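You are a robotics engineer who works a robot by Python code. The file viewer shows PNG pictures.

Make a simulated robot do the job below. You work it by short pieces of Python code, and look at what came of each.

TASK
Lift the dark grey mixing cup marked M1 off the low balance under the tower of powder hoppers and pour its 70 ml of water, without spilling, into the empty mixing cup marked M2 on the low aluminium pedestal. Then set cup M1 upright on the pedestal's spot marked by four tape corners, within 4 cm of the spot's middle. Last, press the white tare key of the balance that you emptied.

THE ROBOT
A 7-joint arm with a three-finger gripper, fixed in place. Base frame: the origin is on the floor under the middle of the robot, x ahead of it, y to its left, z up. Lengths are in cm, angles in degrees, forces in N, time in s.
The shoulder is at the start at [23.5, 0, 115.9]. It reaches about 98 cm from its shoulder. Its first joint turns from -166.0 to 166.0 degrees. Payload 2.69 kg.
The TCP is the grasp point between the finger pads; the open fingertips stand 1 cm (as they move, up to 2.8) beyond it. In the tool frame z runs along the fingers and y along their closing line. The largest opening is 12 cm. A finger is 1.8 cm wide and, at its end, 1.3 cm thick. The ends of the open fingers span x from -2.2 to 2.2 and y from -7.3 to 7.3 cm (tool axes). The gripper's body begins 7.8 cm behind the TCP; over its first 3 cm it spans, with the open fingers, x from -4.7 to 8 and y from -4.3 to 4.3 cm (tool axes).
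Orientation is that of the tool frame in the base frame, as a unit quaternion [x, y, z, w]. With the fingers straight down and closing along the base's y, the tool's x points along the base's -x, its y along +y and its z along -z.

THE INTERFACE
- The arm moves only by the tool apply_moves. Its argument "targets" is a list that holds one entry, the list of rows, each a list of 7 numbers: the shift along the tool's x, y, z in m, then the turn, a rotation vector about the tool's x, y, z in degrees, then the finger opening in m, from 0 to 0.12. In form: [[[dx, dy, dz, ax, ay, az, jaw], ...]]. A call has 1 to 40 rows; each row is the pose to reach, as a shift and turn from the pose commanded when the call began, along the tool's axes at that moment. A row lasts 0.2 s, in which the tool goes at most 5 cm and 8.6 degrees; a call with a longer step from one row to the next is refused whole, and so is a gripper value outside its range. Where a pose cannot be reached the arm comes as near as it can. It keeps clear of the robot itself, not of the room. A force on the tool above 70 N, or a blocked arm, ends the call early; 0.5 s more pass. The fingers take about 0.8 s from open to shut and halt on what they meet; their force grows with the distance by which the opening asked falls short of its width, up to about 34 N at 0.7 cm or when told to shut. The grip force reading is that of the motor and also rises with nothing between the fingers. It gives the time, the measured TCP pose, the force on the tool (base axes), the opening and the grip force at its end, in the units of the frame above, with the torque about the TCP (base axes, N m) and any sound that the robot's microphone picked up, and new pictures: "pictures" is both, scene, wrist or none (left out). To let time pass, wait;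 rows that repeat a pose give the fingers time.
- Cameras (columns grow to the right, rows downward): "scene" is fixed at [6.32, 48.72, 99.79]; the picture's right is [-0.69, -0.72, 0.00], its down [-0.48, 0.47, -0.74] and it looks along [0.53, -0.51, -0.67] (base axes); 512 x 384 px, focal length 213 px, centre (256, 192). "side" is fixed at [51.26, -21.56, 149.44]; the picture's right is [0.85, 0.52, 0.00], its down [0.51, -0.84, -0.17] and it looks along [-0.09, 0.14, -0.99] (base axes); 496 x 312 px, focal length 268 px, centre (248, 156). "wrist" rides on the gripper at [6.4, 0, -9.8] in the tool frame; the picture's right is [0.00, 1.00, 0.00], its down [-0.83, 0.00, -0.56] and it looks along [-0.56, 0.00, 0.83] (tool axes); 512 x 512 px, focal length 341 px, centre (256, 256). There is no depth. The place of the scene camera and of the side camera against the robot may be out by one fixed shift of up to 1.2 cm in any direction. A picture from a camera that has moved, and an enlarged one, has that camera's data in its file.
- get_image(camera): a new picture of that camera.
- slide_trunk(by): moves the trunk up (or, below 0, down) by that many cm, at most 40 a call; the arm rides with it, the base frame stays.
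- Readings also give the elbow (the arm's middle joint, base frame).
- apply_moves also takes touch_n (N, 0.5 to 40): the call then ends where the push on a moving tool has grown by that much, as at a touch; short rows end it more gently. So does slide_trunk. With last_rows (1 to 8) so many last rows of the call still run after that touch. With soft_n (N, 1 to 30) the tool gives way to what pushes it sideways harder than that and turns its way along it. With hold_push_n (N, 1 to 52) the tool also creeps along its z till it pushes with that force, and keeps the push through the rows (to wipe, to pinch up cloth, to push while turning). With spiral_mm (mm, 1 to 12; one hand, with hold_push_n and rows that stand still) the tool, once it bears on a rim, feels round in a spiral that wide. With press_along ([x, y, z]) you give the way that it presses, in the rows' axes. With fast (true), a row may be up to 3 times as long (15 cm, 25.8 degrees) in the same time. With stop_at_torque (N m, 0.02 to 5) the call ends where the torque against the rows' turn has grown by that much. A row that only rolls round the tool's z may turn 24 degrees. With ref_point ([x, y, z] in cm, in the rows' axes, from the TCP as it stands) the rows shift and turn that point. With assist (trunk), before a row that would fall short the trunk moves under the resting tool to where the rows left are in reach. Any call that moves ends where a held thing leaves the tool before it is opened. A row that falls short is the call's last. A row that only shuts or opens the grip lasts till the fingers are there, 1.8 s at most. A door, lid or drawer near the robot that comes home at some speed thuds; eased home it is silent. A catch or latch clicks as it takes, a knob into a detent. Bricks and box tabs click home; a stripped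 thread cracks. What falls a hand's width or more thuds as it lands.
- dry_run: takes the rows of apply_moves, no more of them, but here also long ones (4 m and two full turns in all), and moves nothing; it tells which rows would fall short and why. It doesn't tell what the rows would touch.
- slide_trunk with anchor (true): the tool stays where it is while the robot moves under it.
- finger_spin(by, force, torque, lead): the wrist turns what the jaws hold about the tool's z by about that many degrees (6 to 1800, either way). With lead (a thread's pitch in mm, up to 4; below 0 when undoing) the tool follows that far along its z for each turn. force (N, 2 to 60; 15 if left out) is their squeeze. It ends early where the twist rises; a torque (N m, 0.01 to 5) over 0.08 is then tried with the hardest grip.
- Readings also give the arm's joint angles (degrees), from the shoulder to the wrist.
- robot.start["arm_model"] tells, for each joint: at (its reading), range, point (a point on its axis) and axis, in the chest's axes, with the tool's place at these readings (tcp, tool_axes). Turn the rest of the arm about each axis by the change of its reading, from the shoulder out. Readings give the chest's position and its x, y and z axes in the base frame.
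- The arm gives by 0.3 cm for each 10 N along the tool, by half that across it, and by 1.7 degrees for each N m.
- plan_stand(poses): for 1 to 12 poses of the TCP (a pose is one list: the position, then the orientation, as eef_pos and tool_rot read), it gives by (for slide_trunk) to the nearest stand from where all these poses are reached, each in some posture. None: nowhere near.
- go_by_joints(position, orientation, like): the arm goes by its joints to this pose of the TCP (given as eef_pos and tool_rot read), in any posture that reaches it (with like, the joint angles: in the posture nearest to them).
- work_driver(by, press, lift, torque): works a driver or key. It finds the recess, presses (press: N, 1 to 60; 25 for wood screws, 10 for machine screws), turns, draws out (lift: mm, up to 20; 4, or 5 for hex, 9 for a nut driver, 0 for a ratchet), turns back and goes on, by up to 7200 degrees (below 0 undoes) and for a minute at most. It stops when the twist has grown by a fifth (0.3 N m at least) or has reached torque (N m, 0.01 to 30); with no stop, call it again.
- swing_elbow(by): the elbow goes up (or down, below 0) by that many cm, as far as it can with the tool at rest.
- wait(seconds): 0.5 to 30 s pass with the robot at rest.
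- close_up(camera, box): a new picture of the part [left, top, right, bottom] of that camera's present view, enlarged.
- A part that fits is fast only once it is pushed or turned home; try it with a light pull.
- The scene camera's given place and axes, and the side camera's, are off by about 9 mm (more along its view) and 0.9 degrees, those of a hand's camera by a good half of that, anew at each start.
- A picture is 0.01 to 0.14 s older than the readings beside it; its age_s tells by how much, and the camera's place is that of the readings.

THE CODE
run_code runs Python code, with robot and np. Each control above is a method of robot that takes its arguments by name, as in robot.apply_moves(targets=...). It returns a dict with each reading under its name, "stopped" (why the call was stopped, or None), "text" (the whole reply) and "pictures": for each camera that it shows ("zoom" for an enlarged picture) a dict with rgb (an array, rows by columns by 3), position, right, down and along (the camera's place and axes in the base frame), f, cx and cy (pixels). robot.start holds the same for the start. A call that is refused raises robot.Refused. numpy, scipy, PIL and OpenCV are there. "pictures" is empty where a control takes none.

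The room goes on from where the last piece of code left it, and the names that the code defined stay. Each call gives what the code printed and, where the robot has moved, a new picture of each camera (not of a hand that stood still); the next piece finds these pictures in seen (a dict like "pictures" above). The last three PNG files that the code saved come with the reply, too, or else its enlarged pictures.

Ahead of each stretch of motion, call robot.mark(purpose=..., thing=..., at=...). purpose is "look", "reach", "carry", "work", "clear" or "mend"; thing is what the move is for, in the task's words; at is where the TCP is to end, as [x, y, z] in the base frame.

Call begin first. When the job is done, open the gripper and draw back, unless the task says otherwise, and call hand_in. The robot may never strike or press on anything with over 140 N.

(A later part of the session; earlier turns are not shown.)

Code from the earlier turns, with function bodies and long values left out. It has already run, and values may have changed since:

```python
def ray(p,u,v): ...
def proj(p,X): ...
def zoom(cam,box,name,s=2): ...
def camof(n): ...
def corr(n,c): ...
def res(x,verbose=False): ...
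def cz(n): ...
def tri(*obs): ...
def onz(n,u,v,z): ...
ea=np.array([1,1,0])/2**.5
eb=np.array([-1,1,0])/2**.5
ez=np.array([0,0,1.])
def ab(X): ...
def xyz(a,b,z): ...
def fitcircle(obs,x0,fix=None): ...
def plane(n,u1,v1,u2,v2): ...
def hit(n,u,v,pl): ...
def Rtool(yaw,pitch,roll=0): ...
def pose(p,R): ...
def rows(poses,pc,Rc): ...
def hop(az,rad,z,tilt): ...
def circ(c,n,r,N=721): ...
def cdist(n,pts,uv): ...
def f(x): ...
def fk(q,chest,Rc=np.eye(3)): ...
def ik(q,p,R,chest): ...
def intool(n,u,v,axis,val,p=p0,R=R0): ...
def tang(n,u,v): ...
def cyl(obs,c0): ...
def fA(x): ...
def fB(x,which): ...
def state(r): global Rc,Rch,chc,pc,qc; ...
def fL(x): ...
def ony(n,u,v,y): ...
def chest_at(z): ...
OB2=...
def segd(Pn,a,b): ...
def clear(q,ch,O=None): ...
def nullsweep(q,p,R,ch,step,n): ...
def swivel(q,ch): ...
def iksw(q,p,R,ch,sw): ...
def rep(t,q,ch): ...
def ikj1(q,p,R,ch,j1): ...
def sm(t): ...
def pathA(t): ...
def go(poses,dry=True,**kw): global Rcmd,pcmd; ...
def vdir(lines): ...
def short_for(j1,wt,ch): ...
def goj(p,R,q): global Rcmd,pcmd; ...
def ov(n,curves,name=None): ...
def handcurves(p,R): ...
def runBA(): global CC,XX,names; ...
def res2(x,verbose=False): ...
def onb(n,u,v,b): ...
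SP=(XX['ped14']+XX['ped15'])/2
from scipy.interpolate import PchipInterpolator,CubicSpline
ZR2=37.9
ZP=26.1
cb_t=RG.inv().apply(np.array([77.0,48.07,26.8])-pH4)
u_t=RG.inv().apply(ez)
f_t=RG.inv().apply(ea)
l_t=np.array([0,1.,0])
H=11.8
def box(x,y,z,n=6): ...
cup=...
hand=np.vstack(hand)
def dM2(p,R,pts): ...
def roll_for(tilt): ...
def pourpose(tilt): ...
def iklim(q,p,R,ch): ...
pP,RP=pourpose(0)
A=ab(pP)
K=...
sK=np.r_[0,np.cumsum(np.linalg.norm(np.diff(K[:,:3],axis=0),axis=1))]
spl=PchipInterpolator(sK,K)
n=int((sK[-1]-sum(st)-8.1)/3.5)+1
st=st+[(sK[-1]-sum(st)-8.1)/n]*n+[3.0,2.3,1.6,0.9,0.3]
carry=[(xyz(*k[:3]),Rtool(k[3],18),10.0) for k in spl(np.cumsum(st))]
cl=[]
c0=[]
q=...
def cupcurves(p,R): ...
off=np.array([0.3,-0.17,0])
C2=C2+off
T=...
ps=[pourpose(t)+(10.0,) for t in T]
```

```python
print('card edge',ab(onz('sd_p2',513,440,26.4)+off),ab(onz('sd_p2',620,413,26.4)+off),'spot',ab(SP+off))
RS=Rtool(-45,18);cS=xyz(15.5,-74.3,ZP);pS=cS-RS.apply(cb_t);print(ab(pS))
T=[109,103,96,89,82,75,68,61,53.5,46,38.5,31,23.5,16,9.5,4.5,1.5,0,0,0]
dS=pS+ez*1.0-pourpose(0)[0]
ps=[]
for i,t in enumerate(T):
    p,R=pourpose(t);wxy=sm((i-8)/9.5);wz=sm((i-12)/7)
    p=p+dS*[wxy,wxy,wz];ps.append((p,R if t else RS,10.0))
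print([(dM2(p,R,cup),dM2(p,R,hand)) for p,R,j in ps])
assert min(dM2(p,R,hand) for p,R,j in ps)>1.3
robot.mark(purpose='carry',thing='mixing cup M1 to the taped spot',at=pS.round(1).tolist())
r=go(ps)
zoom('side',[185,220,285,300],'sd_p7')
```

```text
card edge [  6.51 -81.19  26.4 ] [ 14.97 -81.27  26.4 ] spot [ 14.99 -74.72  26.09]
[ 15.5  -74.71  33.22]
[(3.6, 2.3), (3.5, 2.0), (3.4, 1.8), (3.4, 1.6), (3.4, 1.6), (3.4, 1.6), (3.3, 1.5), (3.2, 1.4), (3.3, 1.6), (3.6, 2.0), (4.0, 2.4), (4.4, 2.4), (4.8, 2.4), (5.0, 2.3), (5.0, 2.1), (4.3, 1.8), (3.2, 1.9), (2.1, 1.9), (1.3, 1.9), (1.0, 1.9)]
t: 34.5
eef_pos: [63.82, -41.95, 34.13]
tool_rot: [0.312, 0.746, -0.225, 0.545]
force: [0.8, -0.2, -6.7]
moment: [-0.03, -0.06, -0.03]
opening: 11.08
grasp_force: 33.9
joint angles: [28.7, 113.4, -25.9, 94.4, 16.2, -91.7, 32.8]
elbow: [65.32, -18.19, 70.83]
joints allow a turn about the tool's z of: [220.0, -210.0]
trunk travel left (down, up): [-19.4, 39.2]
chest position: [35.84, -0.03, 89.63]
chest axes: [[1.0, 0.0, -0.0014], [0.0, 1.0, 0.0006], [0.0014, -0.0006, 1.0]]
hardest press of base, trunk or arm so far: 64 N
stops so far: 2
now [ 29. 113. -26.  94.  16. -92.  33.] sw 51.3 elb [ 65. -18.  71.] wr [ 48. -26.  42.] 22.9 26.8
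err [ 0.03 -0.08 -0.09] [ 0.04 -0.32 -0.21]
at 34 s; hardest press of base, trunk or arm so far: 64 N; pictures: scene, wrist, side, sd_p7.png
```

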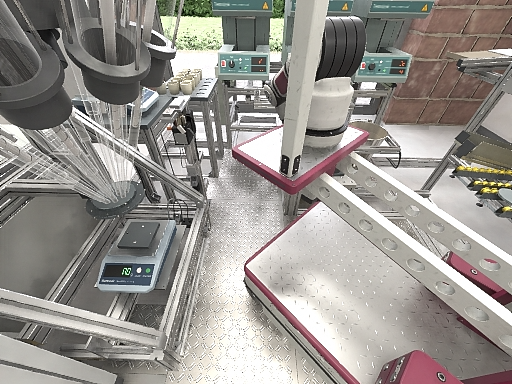

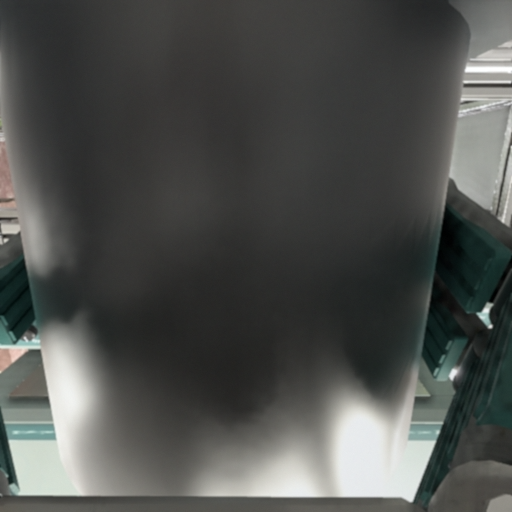

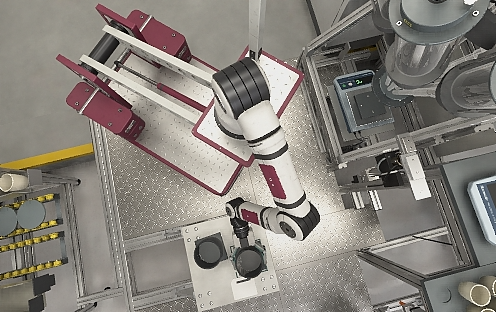

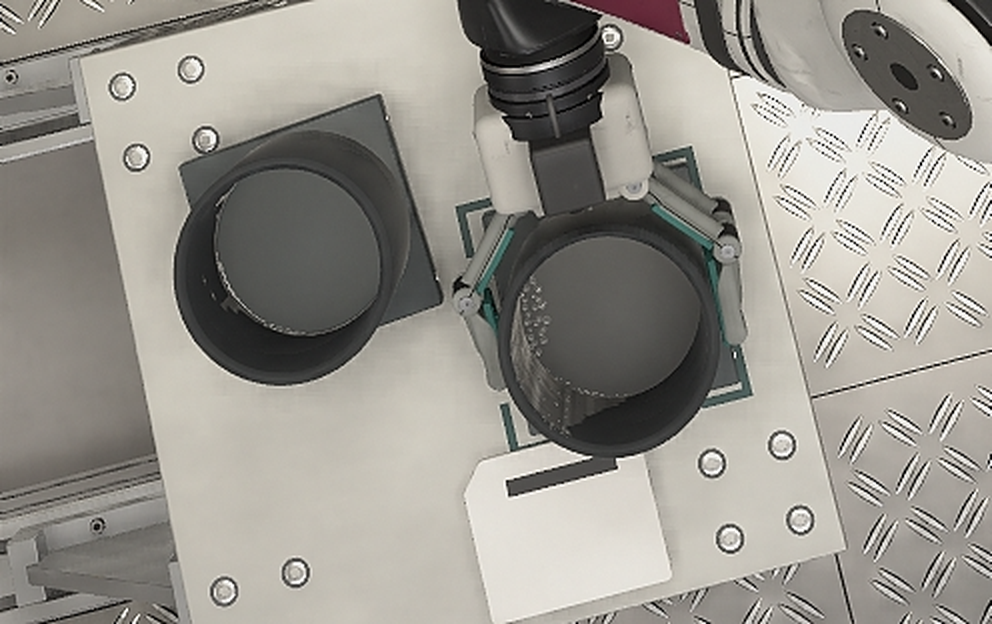

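```python
robot.mark(purpose='carry',thing='mixing cup M1 onto the taped spot',at=pS.round(1).tolist())
ps=[(pS+ez*z,RS,10.0) for z in (0.7,0.45,0.25,0.1,-0.05,-0.2,-0.35,-0.5,-0.65,-0.8,-0.95,-1.1)]
r=go(ps,touch_n=4)
```

```text
t: 36.6
eef_pos: [63.7, -41.76, 33.15]
tool_rot: [0.311, 0.746, -0.226, 0.543]
force: [0.2, 0.1, -5.3]
moment: [0.0, -0.03, 0.03]
opening: 11.08
grasp_force: 34.2
joint angles: [32.1, 113.5, -23.4, 92.3, 13.5, -92.0, 28.7]
elbow: [64.26, -19.84, 70.91]
joints allow a turn about the tool's z of: [210.0, -210.0]
trunk travel left (down, up): [-19.4, 39.2]
chest position: [35.83, -0.03, 89.63]
chest axes: [[1.0, 0.0, -0.0014], [0.0, 1.0, 0.0006], [0.0014, -0.0006, 1.0]]
hardest press of base, trunk or arm so far: 64 N
stops so far: 2
stopped in row 8: the force on the tool changed by as much as was asked; the commanded pose now lies on the row's line, as far along as the tool got
now [ 32. 114. -23.  92.  14. -92.  29.] sw 46.5 elb [ 64. -20.  71.] wr [ 48. -26.  40.] 23.2 28.7
err [0. 0. 0.] [0. 0. 0.]
at 37 s; hardest press of base, trunk or arm so far: 64 N; pictures: scene, wrist, side
```

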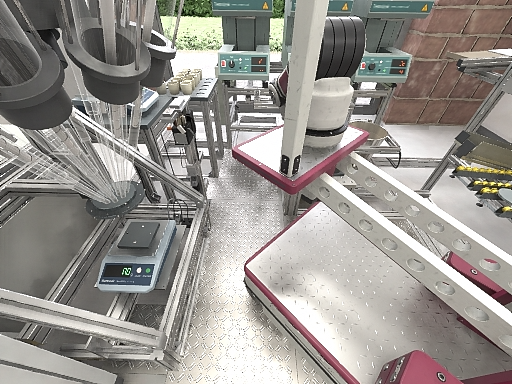

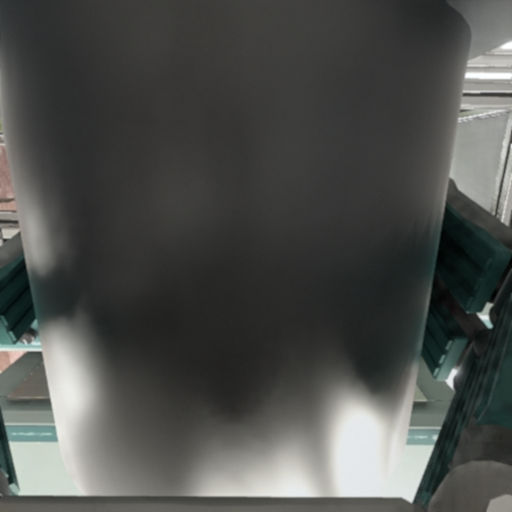

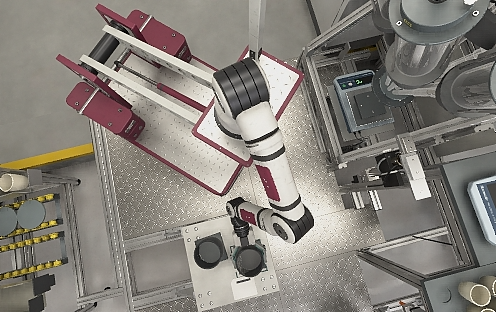

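```python
nK=np.sin(np.radians(19))*eb+np.cos(np.radians(19))*ez
KEY=xyz(84.25,-7.1,22.45);RK=Rtool(45,45);tip_t=np.array([2.0,0.3,2.6])
pK0=KEY+nK*2.2-RK.apply(tip_t);A=ab(pK0);print(A)
pR=np.array([pS[0],pS[1],pc[2]]);pcmd,Rcmd=pR.copy(),RS
B=ab(pR)
K=np.array([[B[0],B[1],B[2]-0.06,-45,18],[B[0],-70,34.3,-45,18],[16.3,-65.3,35.6,-45,19.5],[23,-61.3,36.3,-38,25],[38,-54,35,-15,33],[52,-40,32.5,12,40],[65,-22,31.3,35,44],[77,-9.8,30.5,44,45],[A[0],A[1],A[2],45,45]])
sK=np.r_[0,np.cumsum(np.linalg.norm(np.diff(K[:,:3],axis=0),axis=1))];spl=PchipInterpolator(sK,K)
st=[0.8,1.8,2.6,3.0,3.2,3.6];n=int((sK[-1]-sum(st)-9.6)/4.2)+1;st=st+[(sK[-1]-sum(st)-9.6)/n]*n+[3.5,2.8,1.9,1.0,0.4]
S_=np.cumsum(st)
way=[(xyz(*k[:3]),Rtool(k[3],k[4]),float(12*(1-sm((s_-24)/35)))) for k,s_ in zip(spl(S_),S_)]
def ikcap(q,p,R,ch,cap=118):
    q=np.array(q,float)
    for it in range(300):
        pc_,Rc_,pts,axs=fk(q,ch);e=np.r_[(p-pc_)/100,(R*Rc_.inv()).as_rotvec()*0.3]
        if np.linalg.norm(e)<1e-4:break
        J=np.r_[np.cross(axs,(pc_-pts)/100).T,axs.T*0.3];e*=min(1,0.005/np.linalg.norm(e))
        dq=np.degrees(J.T@np.linalg.solve(J@J.T+1e-5*np.eye(6),e))
        if q[1]+dq[1]>cap and dq[1]>0:
            J[:,1]=0;dq=np.degrees(J.T@np.linalg.solve(J@J.T+1e-5*np.eye(6),e))
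        q+=dq
    return q
q=qc
for i,(p,R,j) in enumerate(way+[(pK0-nK*2.6,RK,0),(pK0-ea*14+ez*5,RK,0)]):
    q=ikcap(q,p,R,chc)
    if i%2==0 or i>=len(way)-1: rep(str(i),q,chc)
print(len(way),robot.dry_run(targets=[rows(way+[(pK0-nK*2.6,RK,0)],pcmd,Rcmd)])['text'])
```

```text
[83.83 -6.68 27.78]
0 [ 32. 114. -23.  93.  14. -93.  29.] sw 47.2 elb [ 64. -20.  71.] wr [ 47. -25.  41.] 23.2 28.6
2 [  31.  114.  -22.  100.   14. -100.   30.] sw 50.2 elb [ 64. -19.  70.] wr [ 44. -22.  42.] 23.2 28.2
4 [  29.  114.  -19.  109.   15. -107.   30.] sw 52.4 elb [ 65. -18.  70.] wr [ 42. -18.  44.] 23.1 26.8
6 [  21.  113.  -15.  116.   13. -109.   26.] sw 47.4 elb [ 68. -14.  71.] wr [ 43. -13.  47.] 21.9 21.6
8 [  12.  112.  -11.  119.   10. -108.   21.] sw 39.7 elb [70. -8. 72.] wr [45. -9. 47.] 20.1 16.5
10 [   3.  111.   -8.  121.    7. -106.   16.] sw 29.4 elb [71. -3. 72.] wr [46. -6. 48.] 17.5 11.6
12 [  -6.  110.   -4.  121.    5. -104.   10.] sw 15.6 elb [71.  3. 73.] wr [47. -2. 48.] 14.3 7.7
14 [ -14.  109.    0.  120.    4. -100.    4.] sw -1.4 elb [70.  9. 73.] wr [47.  3. 48.] 10.3 4.7
16 [-22. 107.   5. 119.   5. -95.  -2.] sw -15.9 elb [69. 14. 74.] wr [48.  8. 48.] 5.5 4.5
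18 [-29. 105.  10. 116.   6. -89.  -8.] sw -25.8 elb [68. 18. 76.] wr [48. 14. 48.] 1.1 6.8
20 [-35. 103.  15. 111.   8. -81. -14.] sw -31.6 elb [66. 22. 77.] wr [48. 20. 48.] -2.2 10.2
22 [-40. 101.  20. 104.  12. -72. -20.] sw -34.5 elb [64. 25. 79.] wr [48. 27. 48.] -3.5 13.9
24 [-45. 100.  23.  93.  16. -62. -25.] sw -35.2 elb [61. 28. 79.] wr [49. 35. 47.] -2.8 12.2
26 [-49. 102.  24.  81.  19. -53. -30.] sw -34.4 elb [59. 29. 78.] wr [51. 40. 46.] -1.0 9.6
28 [-50. 105.  24.  73.  21. -48. -32.] sw -33.7 elb [58. 29. 76.] wr [52. 42. 45.] 0.2 8.9
29 [-51. 105.  24.  72.  21. -47. -32.] sw -33.6 elb [58. 29. 76.] wr [52. 43. 44.] 0.4 8.8
30 [-51. 109.  24.  67.  20. -45. -32.] sw -33.2 elb [57. 29. 74.] wr [53. 42. 42.] 2.7 9.2
31 [-49. 100.  25. 102.  18. -72. -24.] sw -41.4 elb [59. 30. 80.] wr [42. 33. 49.] -2.5 18.6
30 every row is in reach
at 37 s; hardest press of base, trunk or arm so far: 64 N; pictures: scene, wrist, side
```

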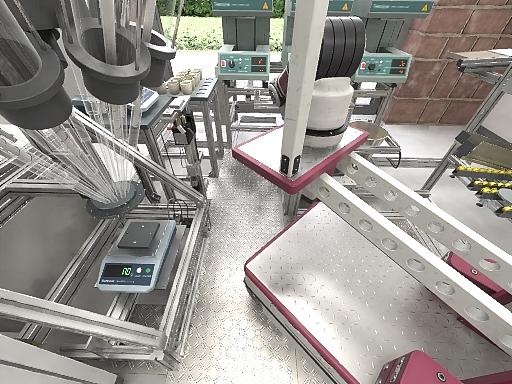

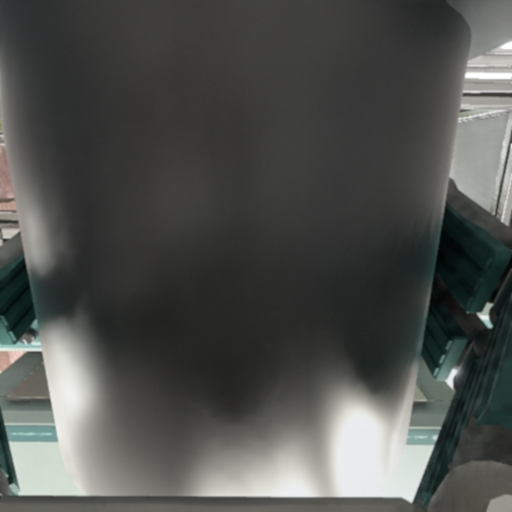

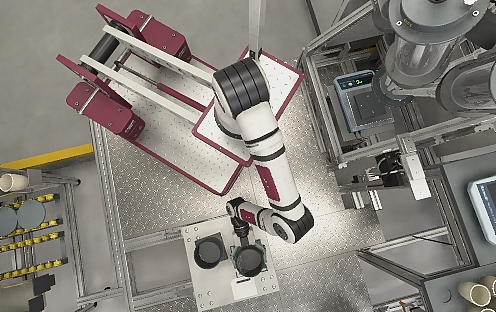

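```python
handc=np.vstack([box((-2.2,2.2),(-1.5,1.5),(-3,2.8),4),box((-2.3,2.3),(-4.3,4.3),(-9,-5),3),box((-2.8,2.8),(-5,5),(-14.5,-8.5),3),box((-4.8,-2),(-1.8,1.8),(-12.8,-9.3),2),box((5.5,9),(-1.6,1.6),(-12.5,-9.5),2)])
BAL=np.array([xyz(*v) for v in np.vstack([box((79.3,97),(-29.3,-11.4),(24.8,24.8),10),box((82,94.3),(-26.5,-14.3),(26.8,26.8),8),box((77,99),(-31,-9),(23.3,23.3),10),box((66,70.5),(-45,18),(21.5,21.5),25)[::5],box((78,84),(-40,-31),(22,30),4)])]);BAL=np.unique(BAL.round(2),axis=0)
def hclear(p,R,O): return round(float(np.linalg.norm((p+R.apply(handc))[:,None]-O[None],axis=2).min()),1)
qs=[];q=qc
for p,R,j in way[:16]: q=ikcap(q,p,R,chc);qs.append(q)
for pit,yaw in ((45,45),(38,45),(38,55)):
  RK=Rtool(yaw,pit)
  for backd in (0,5):
    pK0=KEY+nK*2.2-RK.apply(tip_t+[0,0,backd])
    qk=ikj1([-78,106,-15,72,40,-40,10],pK0,RK,chc,-79);rep('goal %d %d %d'%(pit,yaw,backd),qk,chc)
    for i0 in (4,9,12):
        Q=[qs[i0]+(qk-qs[i0])*t for t in np.linspace(0,1,31)]
        print('   from',i0,'hop',min(clear(q,chc) for q in Q),'arm-frame',min(clear(q,chc,OB2) for q in Q),'hand-frame',min(hclear(*fk(q,chc)[:2],OB2) for q in Q),'hand-bal',min(hclear(*fk(q,chc)[:2],BAL) for q in Q),[ab(fk(q,chc)[0]).round().tolist() for q in Q[10::5]])
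```

```text
goal 45 45 0 [-79. 102. -13.  72.  28. -33.  12.] sw 17.5 elb [44. 37. 78.] wr [52. 43. 44.] 5.7 8.8
   from 4 hop -0.3 arm-frame 1.6 hand-frame 0.3 hand-bal 0.1 [[46.0, -68.0, 31.0], [62.0, -61.0, 29.0], [75.0, -48.0, 28.0], [83.0, -29.0, 28.0], [84.0, -7.0, 28.0]]
   from 9 hop -0.4 arm-frame 4.3 hand-frame 0.4 hand-bal 0.1 [[55.0, -55.0, 30.0], [66.0, -49.0, 28.0], [75.0, -38.0, 27.0], [82.0, -24.0, 27.0], [84.0, -7.0, 28.0]]
   from 12 hop -0.3 arm-frame 4.3 hand-frame 0.3 hand-bal 0.3 [[59.0, -46.0, 28.0], [68.0, -41.0, 27.0], [76.0, -33.0, 26.0], [81.0, -21.0, 27.0], [84.0, -7.0, 28.0]]
goal 45 45 5 [-79.  95.  -9.  85.  26. -41.  12.] sw 12.8 elb [44. 38. 82.] wr [50. 40. 48.] 3.1 9.9
   from 4 hop -3.1 arm-frame 4.1 hand-frame 0.2 hand-bal 0.3 [[46.0, -67.0, 33.0], [61.0, -59.0, 32.0], [74.0, -46.0, 31.0], [81.0, -28.0, 31.0], [80.0, -7.0, 31.0]]
   from 9 hop -2.8 arm-frame 4.1 hand-frame 0.2 hand-bal 0.2 [[55.0, -53.0, 31.0], [65.0, -47.0, 30.0], [73.0, -37.0, 30.0], [79.0, -23.0, 30.0], [80.0, -7.0, 31.0]]
   from 12 hop -2.4 arm-frame 4.2 hand-frame 0.4 hand-bal 0.6 [[59.0, -45.0, 30.0], [67.0, -39.0, 30.0], [74.0, -31.0, 29.0], [78.0, -20.0, 30.0], [80.0, -7.0, 31.0]]
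goal 38 45 0 [-79. 105. -11.  71.  31. -43.   9.] sw 15.8 elb [43. 36. 76.] wr [51. 41. 42.] 7.3 10.8
   from 4 hop 0.9 arm-frame 2.1 hand-frame 0.3 hand-bal 0.1 [[46.0, -68.0, 31.0], [62.0, -60.0, 30.0], [75.0, -47.0, 29.0], [83.0, -28.0, 28.0], [83.0, -7.0, 28.0]]
   from 9 hop 0.7 arm-frame 4.4 hand-frame 0.3 hand-bal 0.2 [[55.0, -54.0, 30.0], [66.0, -48.0, 28.0], [75.0, -38.0, 28.0], [81.0, -24.0, 27.0], [83.0, -7.0, 28.0]]
   from 12 hop 0.6 arm-frame 4.4 hand-frame 0.3 hand-bal 0.3 [[60.0, -46.0, 29.0], [68.0, -41.0, 27.0], [75.0, -32.0, 27.0], [81.0, -21.0, 27.0], [83.0, -7.0, 28.0]]
goal 38 45 5 [-79.  99.  -7.  84.  29. -51.  10.] sw 10.1 elb [43. 37. 80.] wr [48. 38. 45.] 4.6 12.2
   from 4 hop -1.7 arm-frame 4.2 hand-frame 0.2 hand-bal 0.2 [[46.0, -66.0, 33.0], [61.0, -59.0, 32.0], [73.0, -45.0, 31.0], [80.0, -27.0, 31.0], [80.0, -7.0, 31.0]]
   from 9 hop -1.5 arm-frame 4.2 hand-frame 0.2 hand-bal 0.6 [[55.0, -53.0, 32.0], [65.0, -46.0, 31.0], [73.0, -36.0, 30.0], [78.0, -23.0, 30.0], [80.0, -7.0, 31.0]]
   from 12 hop -1.3 arm-frame 4.2 hand-frame 0.4 hand-bal 0.7 [[59.0, -44.0, 31.0], [67.0, -39.0, 30.0], [73.0, -31.0, 30.0], [78.0, -20.0, 30.0], [80.0, -7.0, 31.0]]
goal 38 55 0 [-79. 105. -15.  73.  16. -46.  18.] sw 22.4 elb [44. 36. 76.] wr [53. 39. 42.] 7.2 9.6
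   from 4 hop 1.1 arm-frame 2.2 hand-frame 0.2 hand-bal 0.2 [[47.0, -67.0, 31.0], [62.0, -60.0, 29.0], [75.0, -46.0, 28.0], [83.0, -28.0, 28.0], [83.0, -7.0, 28.0]]
   from 9 hop 0.9 arm-frame 4.4 hand-frame 0.1 hand-bal 0.2 [[55.0, -53.0, 30.0], [66.0, -47.0, 28.0], [75.0, -37.0, 27.0], [81.0, -23.0, 27.0], [83.0, -7.0, 28.0]]
   from 12 hop 0.8 arm-frame 4.4 hand-frame 0.5 hand-bal 0.2 [[59.0, -45.0, 29.0], [68.0, -40.0, 27.0], [75.0, -32.0, 27.0], [81.0, -20.0, 27.0], [83.0, -7.0, 28.0]]
goal 38 55 5 [-79. 100. -12.  87.  15. -54.  17.] sw 18.4 elb [44. 37. 80.] wr [51. 36. 45.] 4.6 10.6
   from 4 hop -1.4 arm-frame 4.2 hand-frame 0.1 hand-bal 0.3 [[46.0, -66.0, 33.0], [61.0, -58.0, 32.0], [73.0, -45.0, 31.0], [80.0, -27.0, 31.0], [80.0, -8.0, 31.0]]
   from 9 hop -1.3 arm-frame 4.2 hand-frame 0.4 hand-bal 0.7 [[55.0, -52.0, 32.0], [64.0, -46.0, 31.0], [73.0, -36.0, 30.0], [78.0, -23.0, 30.0], [80.0, -8.0, 31.0]]
   from 12 hop -1.1 arm-frame 4.3 hand-frame 0.2 hand-bal 1.1 [[59.0, -44.0, 31.0], [66.0, -38.0, 30.0], [73.0, -30.0, 30.0], [77.0, -20.0, 30.0], [80.0, -8.0, 31.0]]
at 37 s; hardest press of base, trunk or arm so far: 64 N; pictures: none, as the robot has not moved
```

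```python
RK=Rtool(45,36)
pK0=KEY+nK*1.8-RK.apply(tip_t);A=ab(pK0);print(A)
K=np.array([[B[0],B[1],B[2]-0.06,-45,18],[B[0],-70,34.2,-45,18],[16.3,-65.3,35.2,-45,19],[23,-61.5,35.5,-38,20],[38,-55,35,-16,21],[52.5,-41,34,10,22],[66,-23,31.8,34,24.5],[77.5,-9.8,28.8,44,31],[A[0],A[1],A[2],45,36]])
sK=np.r_[0,np.cumsum(np.linalg.norm(np.diff(K[:,:3],axis=0),axis=1))];spl=PchipInterpolator(sK,K)
st=[0.8,1.8,2.6,3.0,3.2,3.6];n=int((sK[-1]-sum(st)-12.3)/3.9)+1;st=st+[(sK[-1]-sum(st)-12.3)/n]*n+[3.4,3.0,2.5,1.9,1.1,0.4]
S_=np.cumsum(st)
way=[(xyz(*k[:3]),Rtool(k[3],k[4]),float(12*(1-sm((s_-24)/35)))) for k,s_ in zip(spl(S_),S_)]
q=qc
for i,(p,R,j) in enumerate(way+[(pK0-nK*2.1,RK,0)]):
    q=ikcap(q,p,R,chc)
    if i%2==0 or i>=len(way)-4: rep(str(i),q,chc);print('        ',ab(p),hclear(p,R,OB2),hclear(p,R,BAL))
print(len(way),robot.dry_run(targets=[rows(way+[(pK0-nK*2.6,RK,0)],pcmd,Rcmd)])['text'])
print('rail',ab(tri(('sc_b2',930,136),('sd_base',855,396),('wr_all',372,662))[0]))
pl=plane('sd_h',78,287,160,610)
print([ab(hit(n,u,v,pl)).tolist() for n,u,v in [('wr_all',880,308),('wr_all',430,650),('sc_b2',872,185),('sc_b2',690,765)]])
```

```text
[83.32 -6.81 27.3 ]
0 [ 32. 114. -23.  93.  14. -93.  29.] sw 47.2 elb [ 64. -20.  71.] wr [ 47. -25.  41.] 23.2 28.6
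         [ 15.5  -73.93  33.28] 47.5 49.6
2 [  31.  115.  -22.  100.   14. -100.   29.] sw 50.2 elb [ 64. -19.  70.] wr [ 44. -22.  42.] 23.2 28.2
         [ 15.51 -69.64  34.28] 47.4 48.8
4 [  30.  116.  -19.  107.   16. -107.   29.] sw 52.4 elb [ 65. -18.  70.] wr [ 42. -18.  43.] 23.2 27.1
         [ 17.14 -64.27  35.31] 45.3 47.0
6 [  22.  116.  -14.  111.   16. -113.   26.] sw 47.6 elb [ 66. -14.  69.] wr [ 42. -13.  44.] 22.5 22.7
         [ 24.32 -60.87  35.49] 39.4 41.2
8 [  14.  117.  -10.  113.   14. -115.   21.] sw 40.3 elb [68. -9. 69.] wr [44. -9. 44.] 21.3 18.2
         [ 31.66 -57.98  35.29] 33.5 35.3
10 [   5.  117.   -7.  113.   11. -117.   16.] sw 30.8 elb [69. -4. 69.] wr [45. -6. 43.] 19.5 13.8
         [ 38.51 -54.68  34.98] 26.5 29.3
12 [  -4.  117.   -4.  113.    9. -118.   11.] sw 16.9 elb [69.  2. 68.] wr [45. -2. 43.] 17.1 10.1
         [ 44.42 -49.83  34.65] 20.3 22.4
14 [ -12.  117.    0.  113.    8. -118.    6.] sw -2.4 elb [68.  7. 68.] wr [45.  2. 43.] 13.9 7.3
         [ 49.83 -44.04  34.25] 14.0 16.9
16 [ -21.  116.    4.  111.    6. -115.    0.] sw -18.1 elb [67. 12. 69.] wr [45.  6. 43.] 10.4 6.6
         [ 54.86 -38.16  33.73] 9.3 12.7
18 [ -28.  115.    8.  109.    5. -111.   -5.] sw -26.9 elb [65. 16. 70.] wr [45. 11. 42.] 7.0 8.0
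         [ 59.45 -31.92  33.05] 8.2 9.5
20 [ -35.  113.   12.  105.    4. -104.   -9.] sw -31.7 elb [64. 20. 71.] wr [45. 16. 42.] 4.5 10.5
         [ 63.96 -25.62  32.21] 12.4 7.6
22 [-40. 111.  16.  99.   4. -95. -14.] sw -34.7 elb [62. 24. 72.] wr [45. 22. 41.] 3.0 13.3
         [ 68.7  -19.49  31.19] 16.8 6.5
24 [-45. 110.  20.  91.   6. -84. -19.] sw -36.5 elb [60. 26. 73.] wr [46. 29. 41.] 2.7 16.2
         [ 73.56 -13.38  29.87] 15.0 3.9
26 [-48. 109.  22.  82.   8. -72. -23.] sw -36.9 elb [59. 28. 73.] wr [47. 35. 41.] 3.2 14.5
         [78.13 -9.37 28.64] 13.2 0.7
27 [-49. 109.  23.  77.  10. -66. -24.] sw -36.7 elb [58. 28. 73.] wr [49. 37. 41.] 3.4 13.3
         [80.23 -8.18 28.1 ] 12.7 1.5
28 [-50. 110.  24.  73.  11. -62. -26.] sw -36.4 elb [58. 28. 73.] wr [49. 39. 41.] 3.3 12.3
         [81.94 -7.38 27.66] 12.2 1.5
29 [-50. 110.  25.  71.  13. -59. -27.] sw -36.3 elb [57. 28. 73.] wr [50. 40. 41.] 3.4 11.6
         [82.95 -6.96 27.4 ] 11.9 1.0
30 [-51. 110.  25.  70.  13. -58. -28.] sw -36.2 elb [57. 28. 73.] wr [50. 41. 41.] 3.4 11.4
         [83.32 -6.81 27.3 ] 11.8 0.9
31 [-51. 113.  24.  66.  12. -56. -27.] sw -35.6 elb [57. 28. 71.] wr [51. 40. 39.] 5.4 11.2
         [83.32 -7.5  25.31] 13.0 0.9
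31 every row is in reach
rail [ 67.6  -45.17  20.88]
[[71.26, 13.06, 18.92], [65.07, -32.16, 29.47], [56.62, -7.49, 56.53], [65.58, 7.32, 33.83]]
at 37 s; hardest press of base, trunk or arm so far: 64 N; pictures: scene, wrist, side
```

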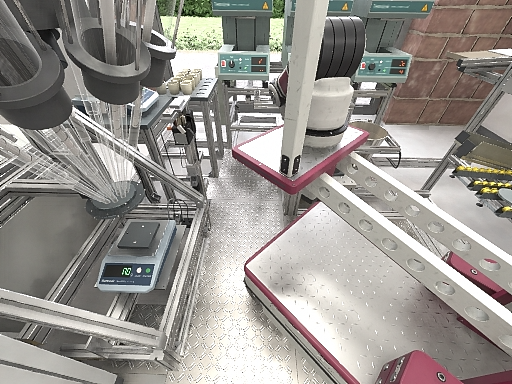

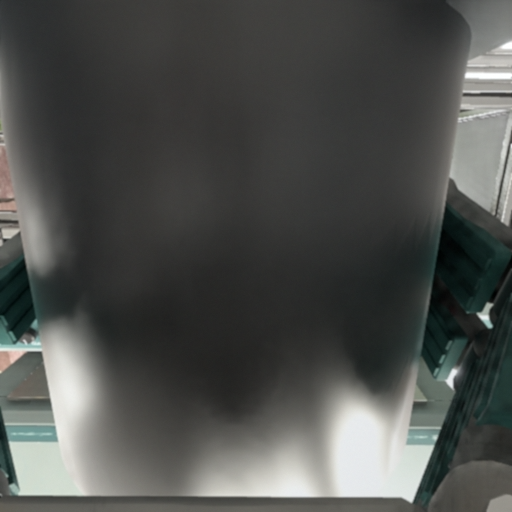

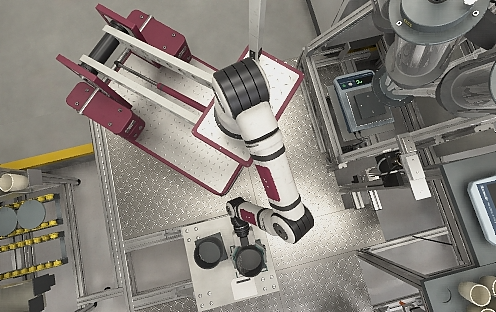

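```python
handc=np.vstack([box((-2.2,2.2),(0,1.4),(-3,2.8),5),box((-.9,.9),(-1.4,0),(-3,2.8),4)]+[box((-2.3,2.3),(-1.1,1.1),(-1,1),3)+[0,1.2+2.2*t,-2.8-5.5*t] for t in np.linspace(0,1,5)]+[box((-1,1),(-1.1,1.1),(-1,1),3)+[0,-1.2-2.2*t,-2.8-5.5*t] for t in np.linspace(0,1,5)]+[box((-2.8,2.8),(-4.5,4.5),(-14.5,-8.5),4),box((-4.8,-2),(-1.8,1.8),(-12.8,-9.3),2),box((5.5,8.6),(-1.6,1.6),(-12.5,-9.8),2)])
K=np.array([[B[0],B[1],B[2]-0.06,-45,18],[B[0],-70,34.2,-45,18],[16.3,-65.3,35.2,-45,19],[23,-61.8,35.3,-38,21],[38.5,-55.5,34.4,-16,23],[53,-41,33.4,10,23.5],[64.5,-22,31.7,33,24.5],[71,-11.5,30.4,42,26.5],[78,-7.2,29.0,45,30.5],[A[0],A[1],A[2],45,36]])
sK=np.r_[0,np.cumsum(np.linalg.norm(np.diff(K[:,:3],axis=0),axis=1))];spl=PchipInterpolator(sK,K)
st=[0.8,1.8,2.6,3.0,3.2,3.6];n=int((sK[-1]-sum(st)-12.3)/3.8)+1;st=st+[(sK[-1]-sum(st)-12.3)/n]*n+[3.4,3.0,2.5,1.9,1.1,0.4]
S_=np.cumsum(st)
way=[(xyz(*k[:3]),Rtool(k[3],k[4]),float(12*(1-sm((s_-24)/35)))) for k,s_ in zip(spl(S_),S_)]
q=qc;o=[]
for i,(p,R,j) in enumerate(way):
    q=ikcap(q,p,R,chc);o.append([q[1],q[5],clear(q,chc),clear(q,chc,OB2),hclear(p,R,OB2),hclear(p,R,BAL),clear(iksw(q,p,R,chc,0),chc) if i>15 else 20])
o=np.array(o);print(len(way),o.min(0),o.max(0),o[-8:,5])
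d=robot.dry_run(targets=[rows(way,pcmd,Rcmd)])['text'];print(d)
assert 'every row' in d and o[:,2].min()>2.3 and o[:,5].min()>1.2 and o[:,6].min()>1.5
robot.mark(purpose='clear',thing='mixing cup M1',at=pR.round(1).tolist())
r=go([(pR-ez*0.06,RS,12)],dry=False)
assert r['opening']>11.8 and not r['stopped']
robot.mark(purpose='reach',thing='white tare key',at=pK0.round(1).tolist())
r=go(way,dry=False)
pH8,RH8=pc.copy(),Rc
zoom('side',[185,220,285,300],'sd_p8')
zoom('wrist',[100,40,400,340],'wr_k8')
zoom('scene',[115,235,185,290],'sc_k8')
```

```text
32 [ 110.07902461 -114.89366417    3.7           6.4           8.2
    1.9           5.        ] [116.34695009 -57.7905745   23.2         28.6         48.
  50.          20.        ] [6.  4.9 3.2 3.  2.8 2.4 2.  1.9]
every row is in reach
t: 37.6
eef_pos: [63.72, -41.83, 32.93]
tool_rot: [0.311, 0.746, -0.226, 0.543]
force: [-0.8, 0.1, 0.3]
moment: [-0.01, 0.0, 0.02]
opening: 12.0
grasp_force: 0.0
joint angles: [32.2, 113.5, -23.4, 91.9, 13.5, -91.7, 28.6]
elbow: [64.26, -19.84, 70.91]
joints allow a turn about the tool's z of: [210.0, -210.0]
trunk travel left (down, up): [-19.4, 39.2]
chest position: [35.82, -0.02, 89.64]
chest axes: [[1.0, 0.0, -0.0012], [0.0, 1.0, 0.0005], [0.0012, -0.0005, 1.0]]
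hardest press of base, trunk or arm so far: 64 N
stops so far: 2
now [ 32. 114. -23.  92.  14. -92.  29.] sw 46.3 elb [ 64. -20.  71.] wr [ 48. -26.  40.] 23.2 28.7
err [-0.07  0.04 -0.16] [-0.04 -0.08 -0.24]
t: 45.0
eef_pos: [63.72, 54.09, 27.27]
tool_rot: [-0.341, 0.824, 0.172, 0.419]
force: [-0.3, 0.0, -0.3]
moment: [0.02, 0.01, 0.03]
opening: 0.0
grasp_force: 27.3
joint angles: [-49.9, 109.8, 25.5, 70.4, 12.6, -57.9, -28.8]
elbow: [57.82, 28.55, 73.45]
joints allow a turn about the tool's z of: [220.0, -160.0]
trunk travel left (down, up): [-19.4, 39.2]
chest position: [35.81, 0.12, 89.55]
chest axes: [[1.0, 0.0, -0.0012], [0.0, 1.0, -0.0012], [0.0012, 0.0012, 1.0]]
hardest press of base, trunk or arm so far: 64 N
stops so far: 2
now [-50. 110.  26.  70.  13. -58. -29.] sw -37.5 elb [58. 28. 73.] wr [50. 41. 41.] 3.4 11.3
err [-0.01 -0.01 -0.03] [-0.2   0.01 -0.1 ]
at 45 s; hardest press of base, trunk or arm so far: 64 N; pictures: scene, wrist, side, sd_p8.png, wr_k8.png, sc_k8.png
```

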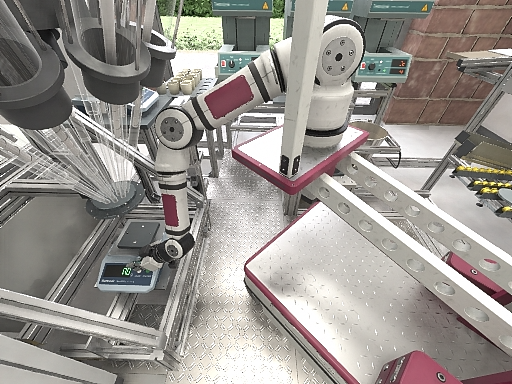

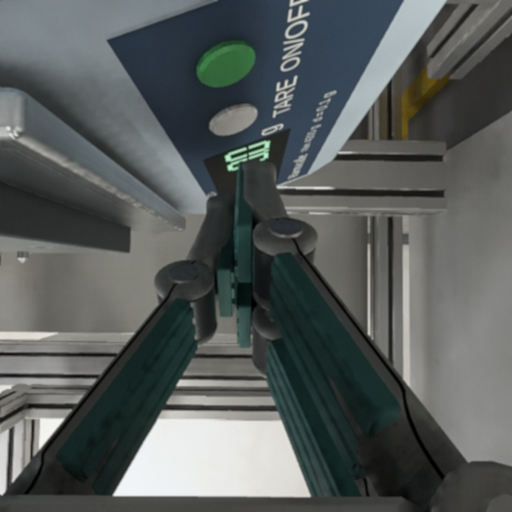

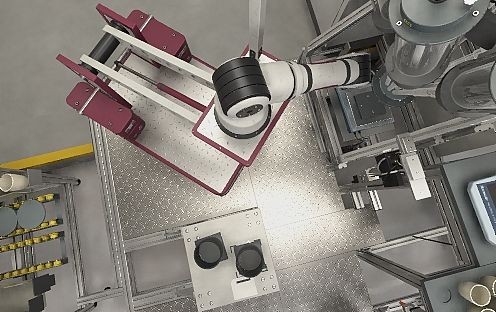

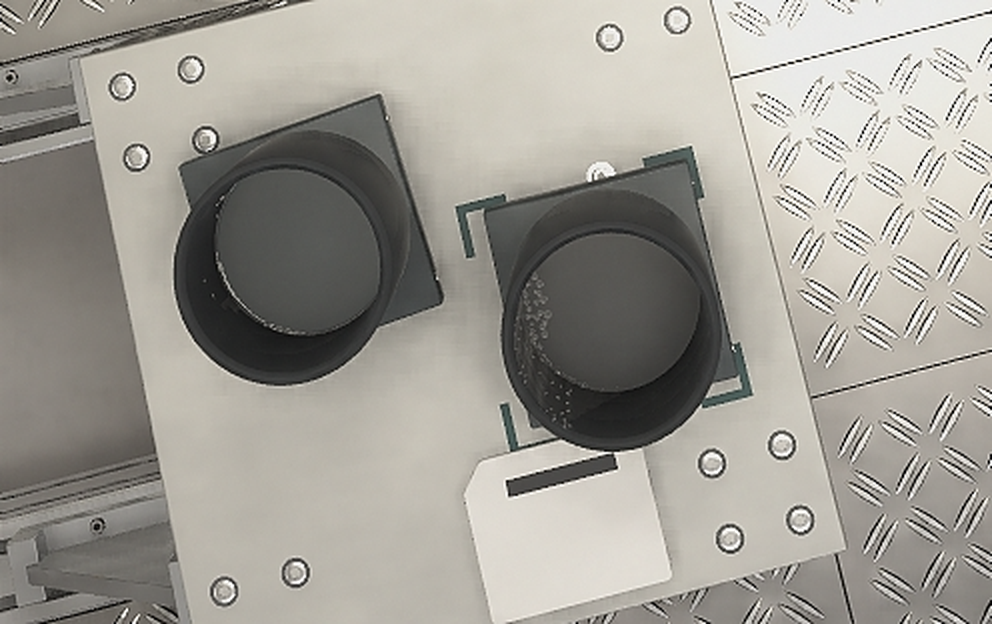

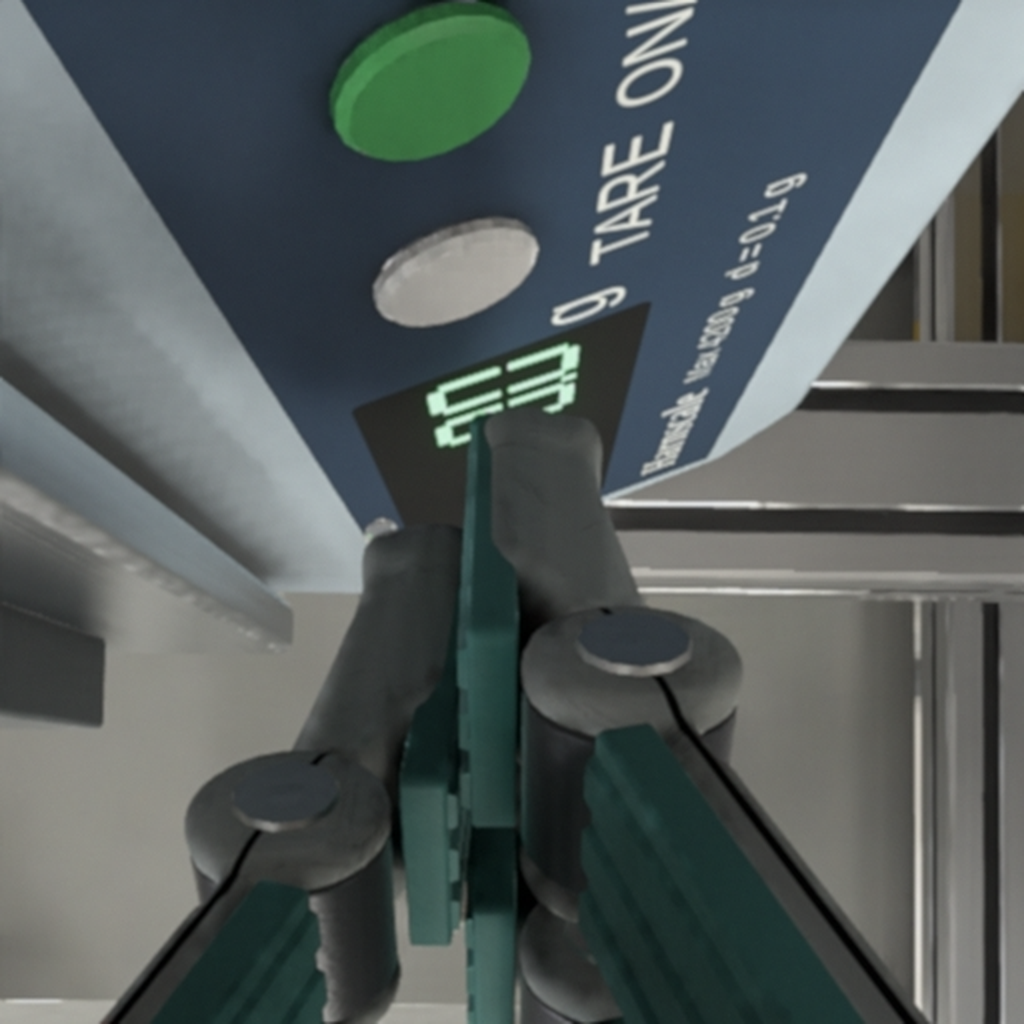

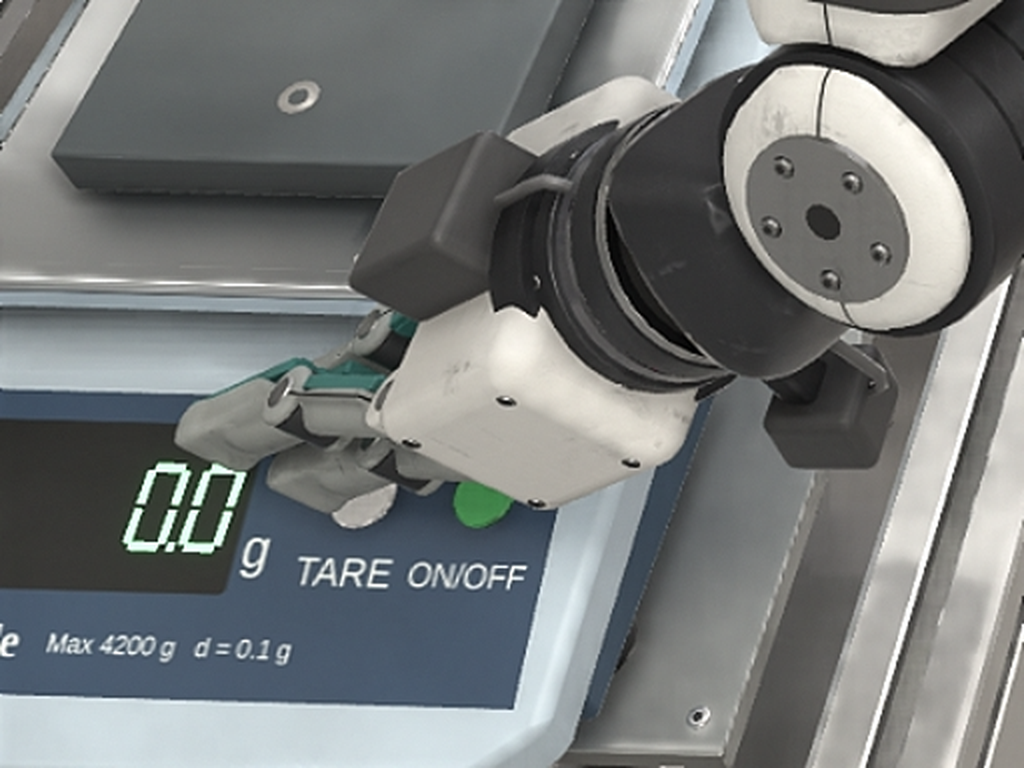

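```python
o,d1=ray(cz('wr_k8'),458,276);_,d2=ray(cz('wr_k8'),433,91)
t=np.linalg.lstsq(np.c_[d1,-d2],ea*3.27,rcond=None)[0];print(t,ab(o+d1*t[0]),ab(o+d2*t[1]))
X,e=tri(('wr_k8',458,276),('wr_k2',473,556),('wr_b2',624,206));print(ab(X),e)
X,e=tri(('wr_k8',458,276),('sc_b2',507,577),('sd_b2',303,188));print(ab(X),e)
print('tip',intool('wr_k8',478,416,0,2.2,pc,Rc),intool('wr_k8',598,424,0,2.2,pc,Rc),intool('wr_k8',370,540,0,.9,pc,Rc))
print('pred',proj(cz('wr_k8'),KEY),proj(cz('wr_k8'),pc+Rc.apply([2.2,0,2.8])),proj(cz('sc_k8'),pc+Rc.apply([2.2,1.3,2.8])),proj(cz('sc_k8'),pc+Rc.apply([-2.2,1.3,2.8])),proj(cz('sc_k8'),KEY))
```

```text
[13.25582592 10.36266949] [84.31 -7.02 22.26] [81.04 -7.03 22.26]
[84.05 -6.93 22.41] [0.08, 0.08, 0.03]
[84.   -6.89 22.44] [0.12, 0.1, 0.11]
tip [2.2 0.  3. ] [2.2 1.3 2.8] [ 0.9 -1.2  2.7]
pred [449.74074807 291.12223271] [474.73191129 422.78637928] [314.31591107 513.736403  ] [160.07359544 444.15315155] [360.10757717 482.25893103]
at 45 s; hardest press of base, trunk or arm so far: 64 N; pictures: none, as the robot has not moved
```

```python
KEY=xyz(84.08,-6.88,22.4)
pk=lambda h:KEY+nK*h-RK.apply(tip_t)
ps=[(pk(h),RK,0.0) for h in (1.4,1.0,0.7,0.5,0.35,0.2,0.05,-0.1,-0.25,-0.4,-0.55,-0.7)]
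robot.mark(purpose='work',thing='white tare key',at=pk(0.2).round(1).tolist())
r=go(ps,touch_n=6)
print('tip height',(pc+Rc.apply(tip_t)-KEY)@nK)
zoom('wrist',[170,80,310,220],'wr_k9')
zoom('scene',[100,240,170,295],'sc_k9')
```

```text
t: 47.3
eef_pos: [63.97, 53.7, 25.54]
tool_rot: [-0.34, 0.824, 0.172, 0.42]
force: [-0.9, -0.2, 1.6]
moment: [0.0, 0.0, 0.04]
opening: 0.0
grasp_force: 27.2
joint angles: [-50.2, 112.0, 25.0, 67.5, 11.8, -56.9, -28.1]
elbow: [56.81, 28.01, 71.77]
joints allow a turn about the tool's z of: [210.0, -160.0]
trunk travel left (down, up): [-19.4, 39.2]
chest position: [35.8, 0.11, 89.55]
chest axes: [[1.0, 0.0, -0.0011], [0.0, 1.0, -0.0011], [0.0011, 0.0011, 1.0]]
heard: click, click
hardest press of base, trunk or arm so far: 64 N
stops so far: 2
stopped in row 9: the force on the tool changed by as much as was asked; the commanded pose now lies on the row's line, as far along as the tool got
now [-50. 112.  25.  68.  12. -57. -28.] sw -37.0 elb [57. 28. 72.] wr [50. 40. 40.] 4.9 11.3
err [0. 0. 0.] [0. 0. 0.]
tip height -0.03709068666892862
at 47 s; hardest press of base, trunk or arm so far: 64 N; pictures: scene, wrist, side, wr_k9.png, sc_k9.png
```

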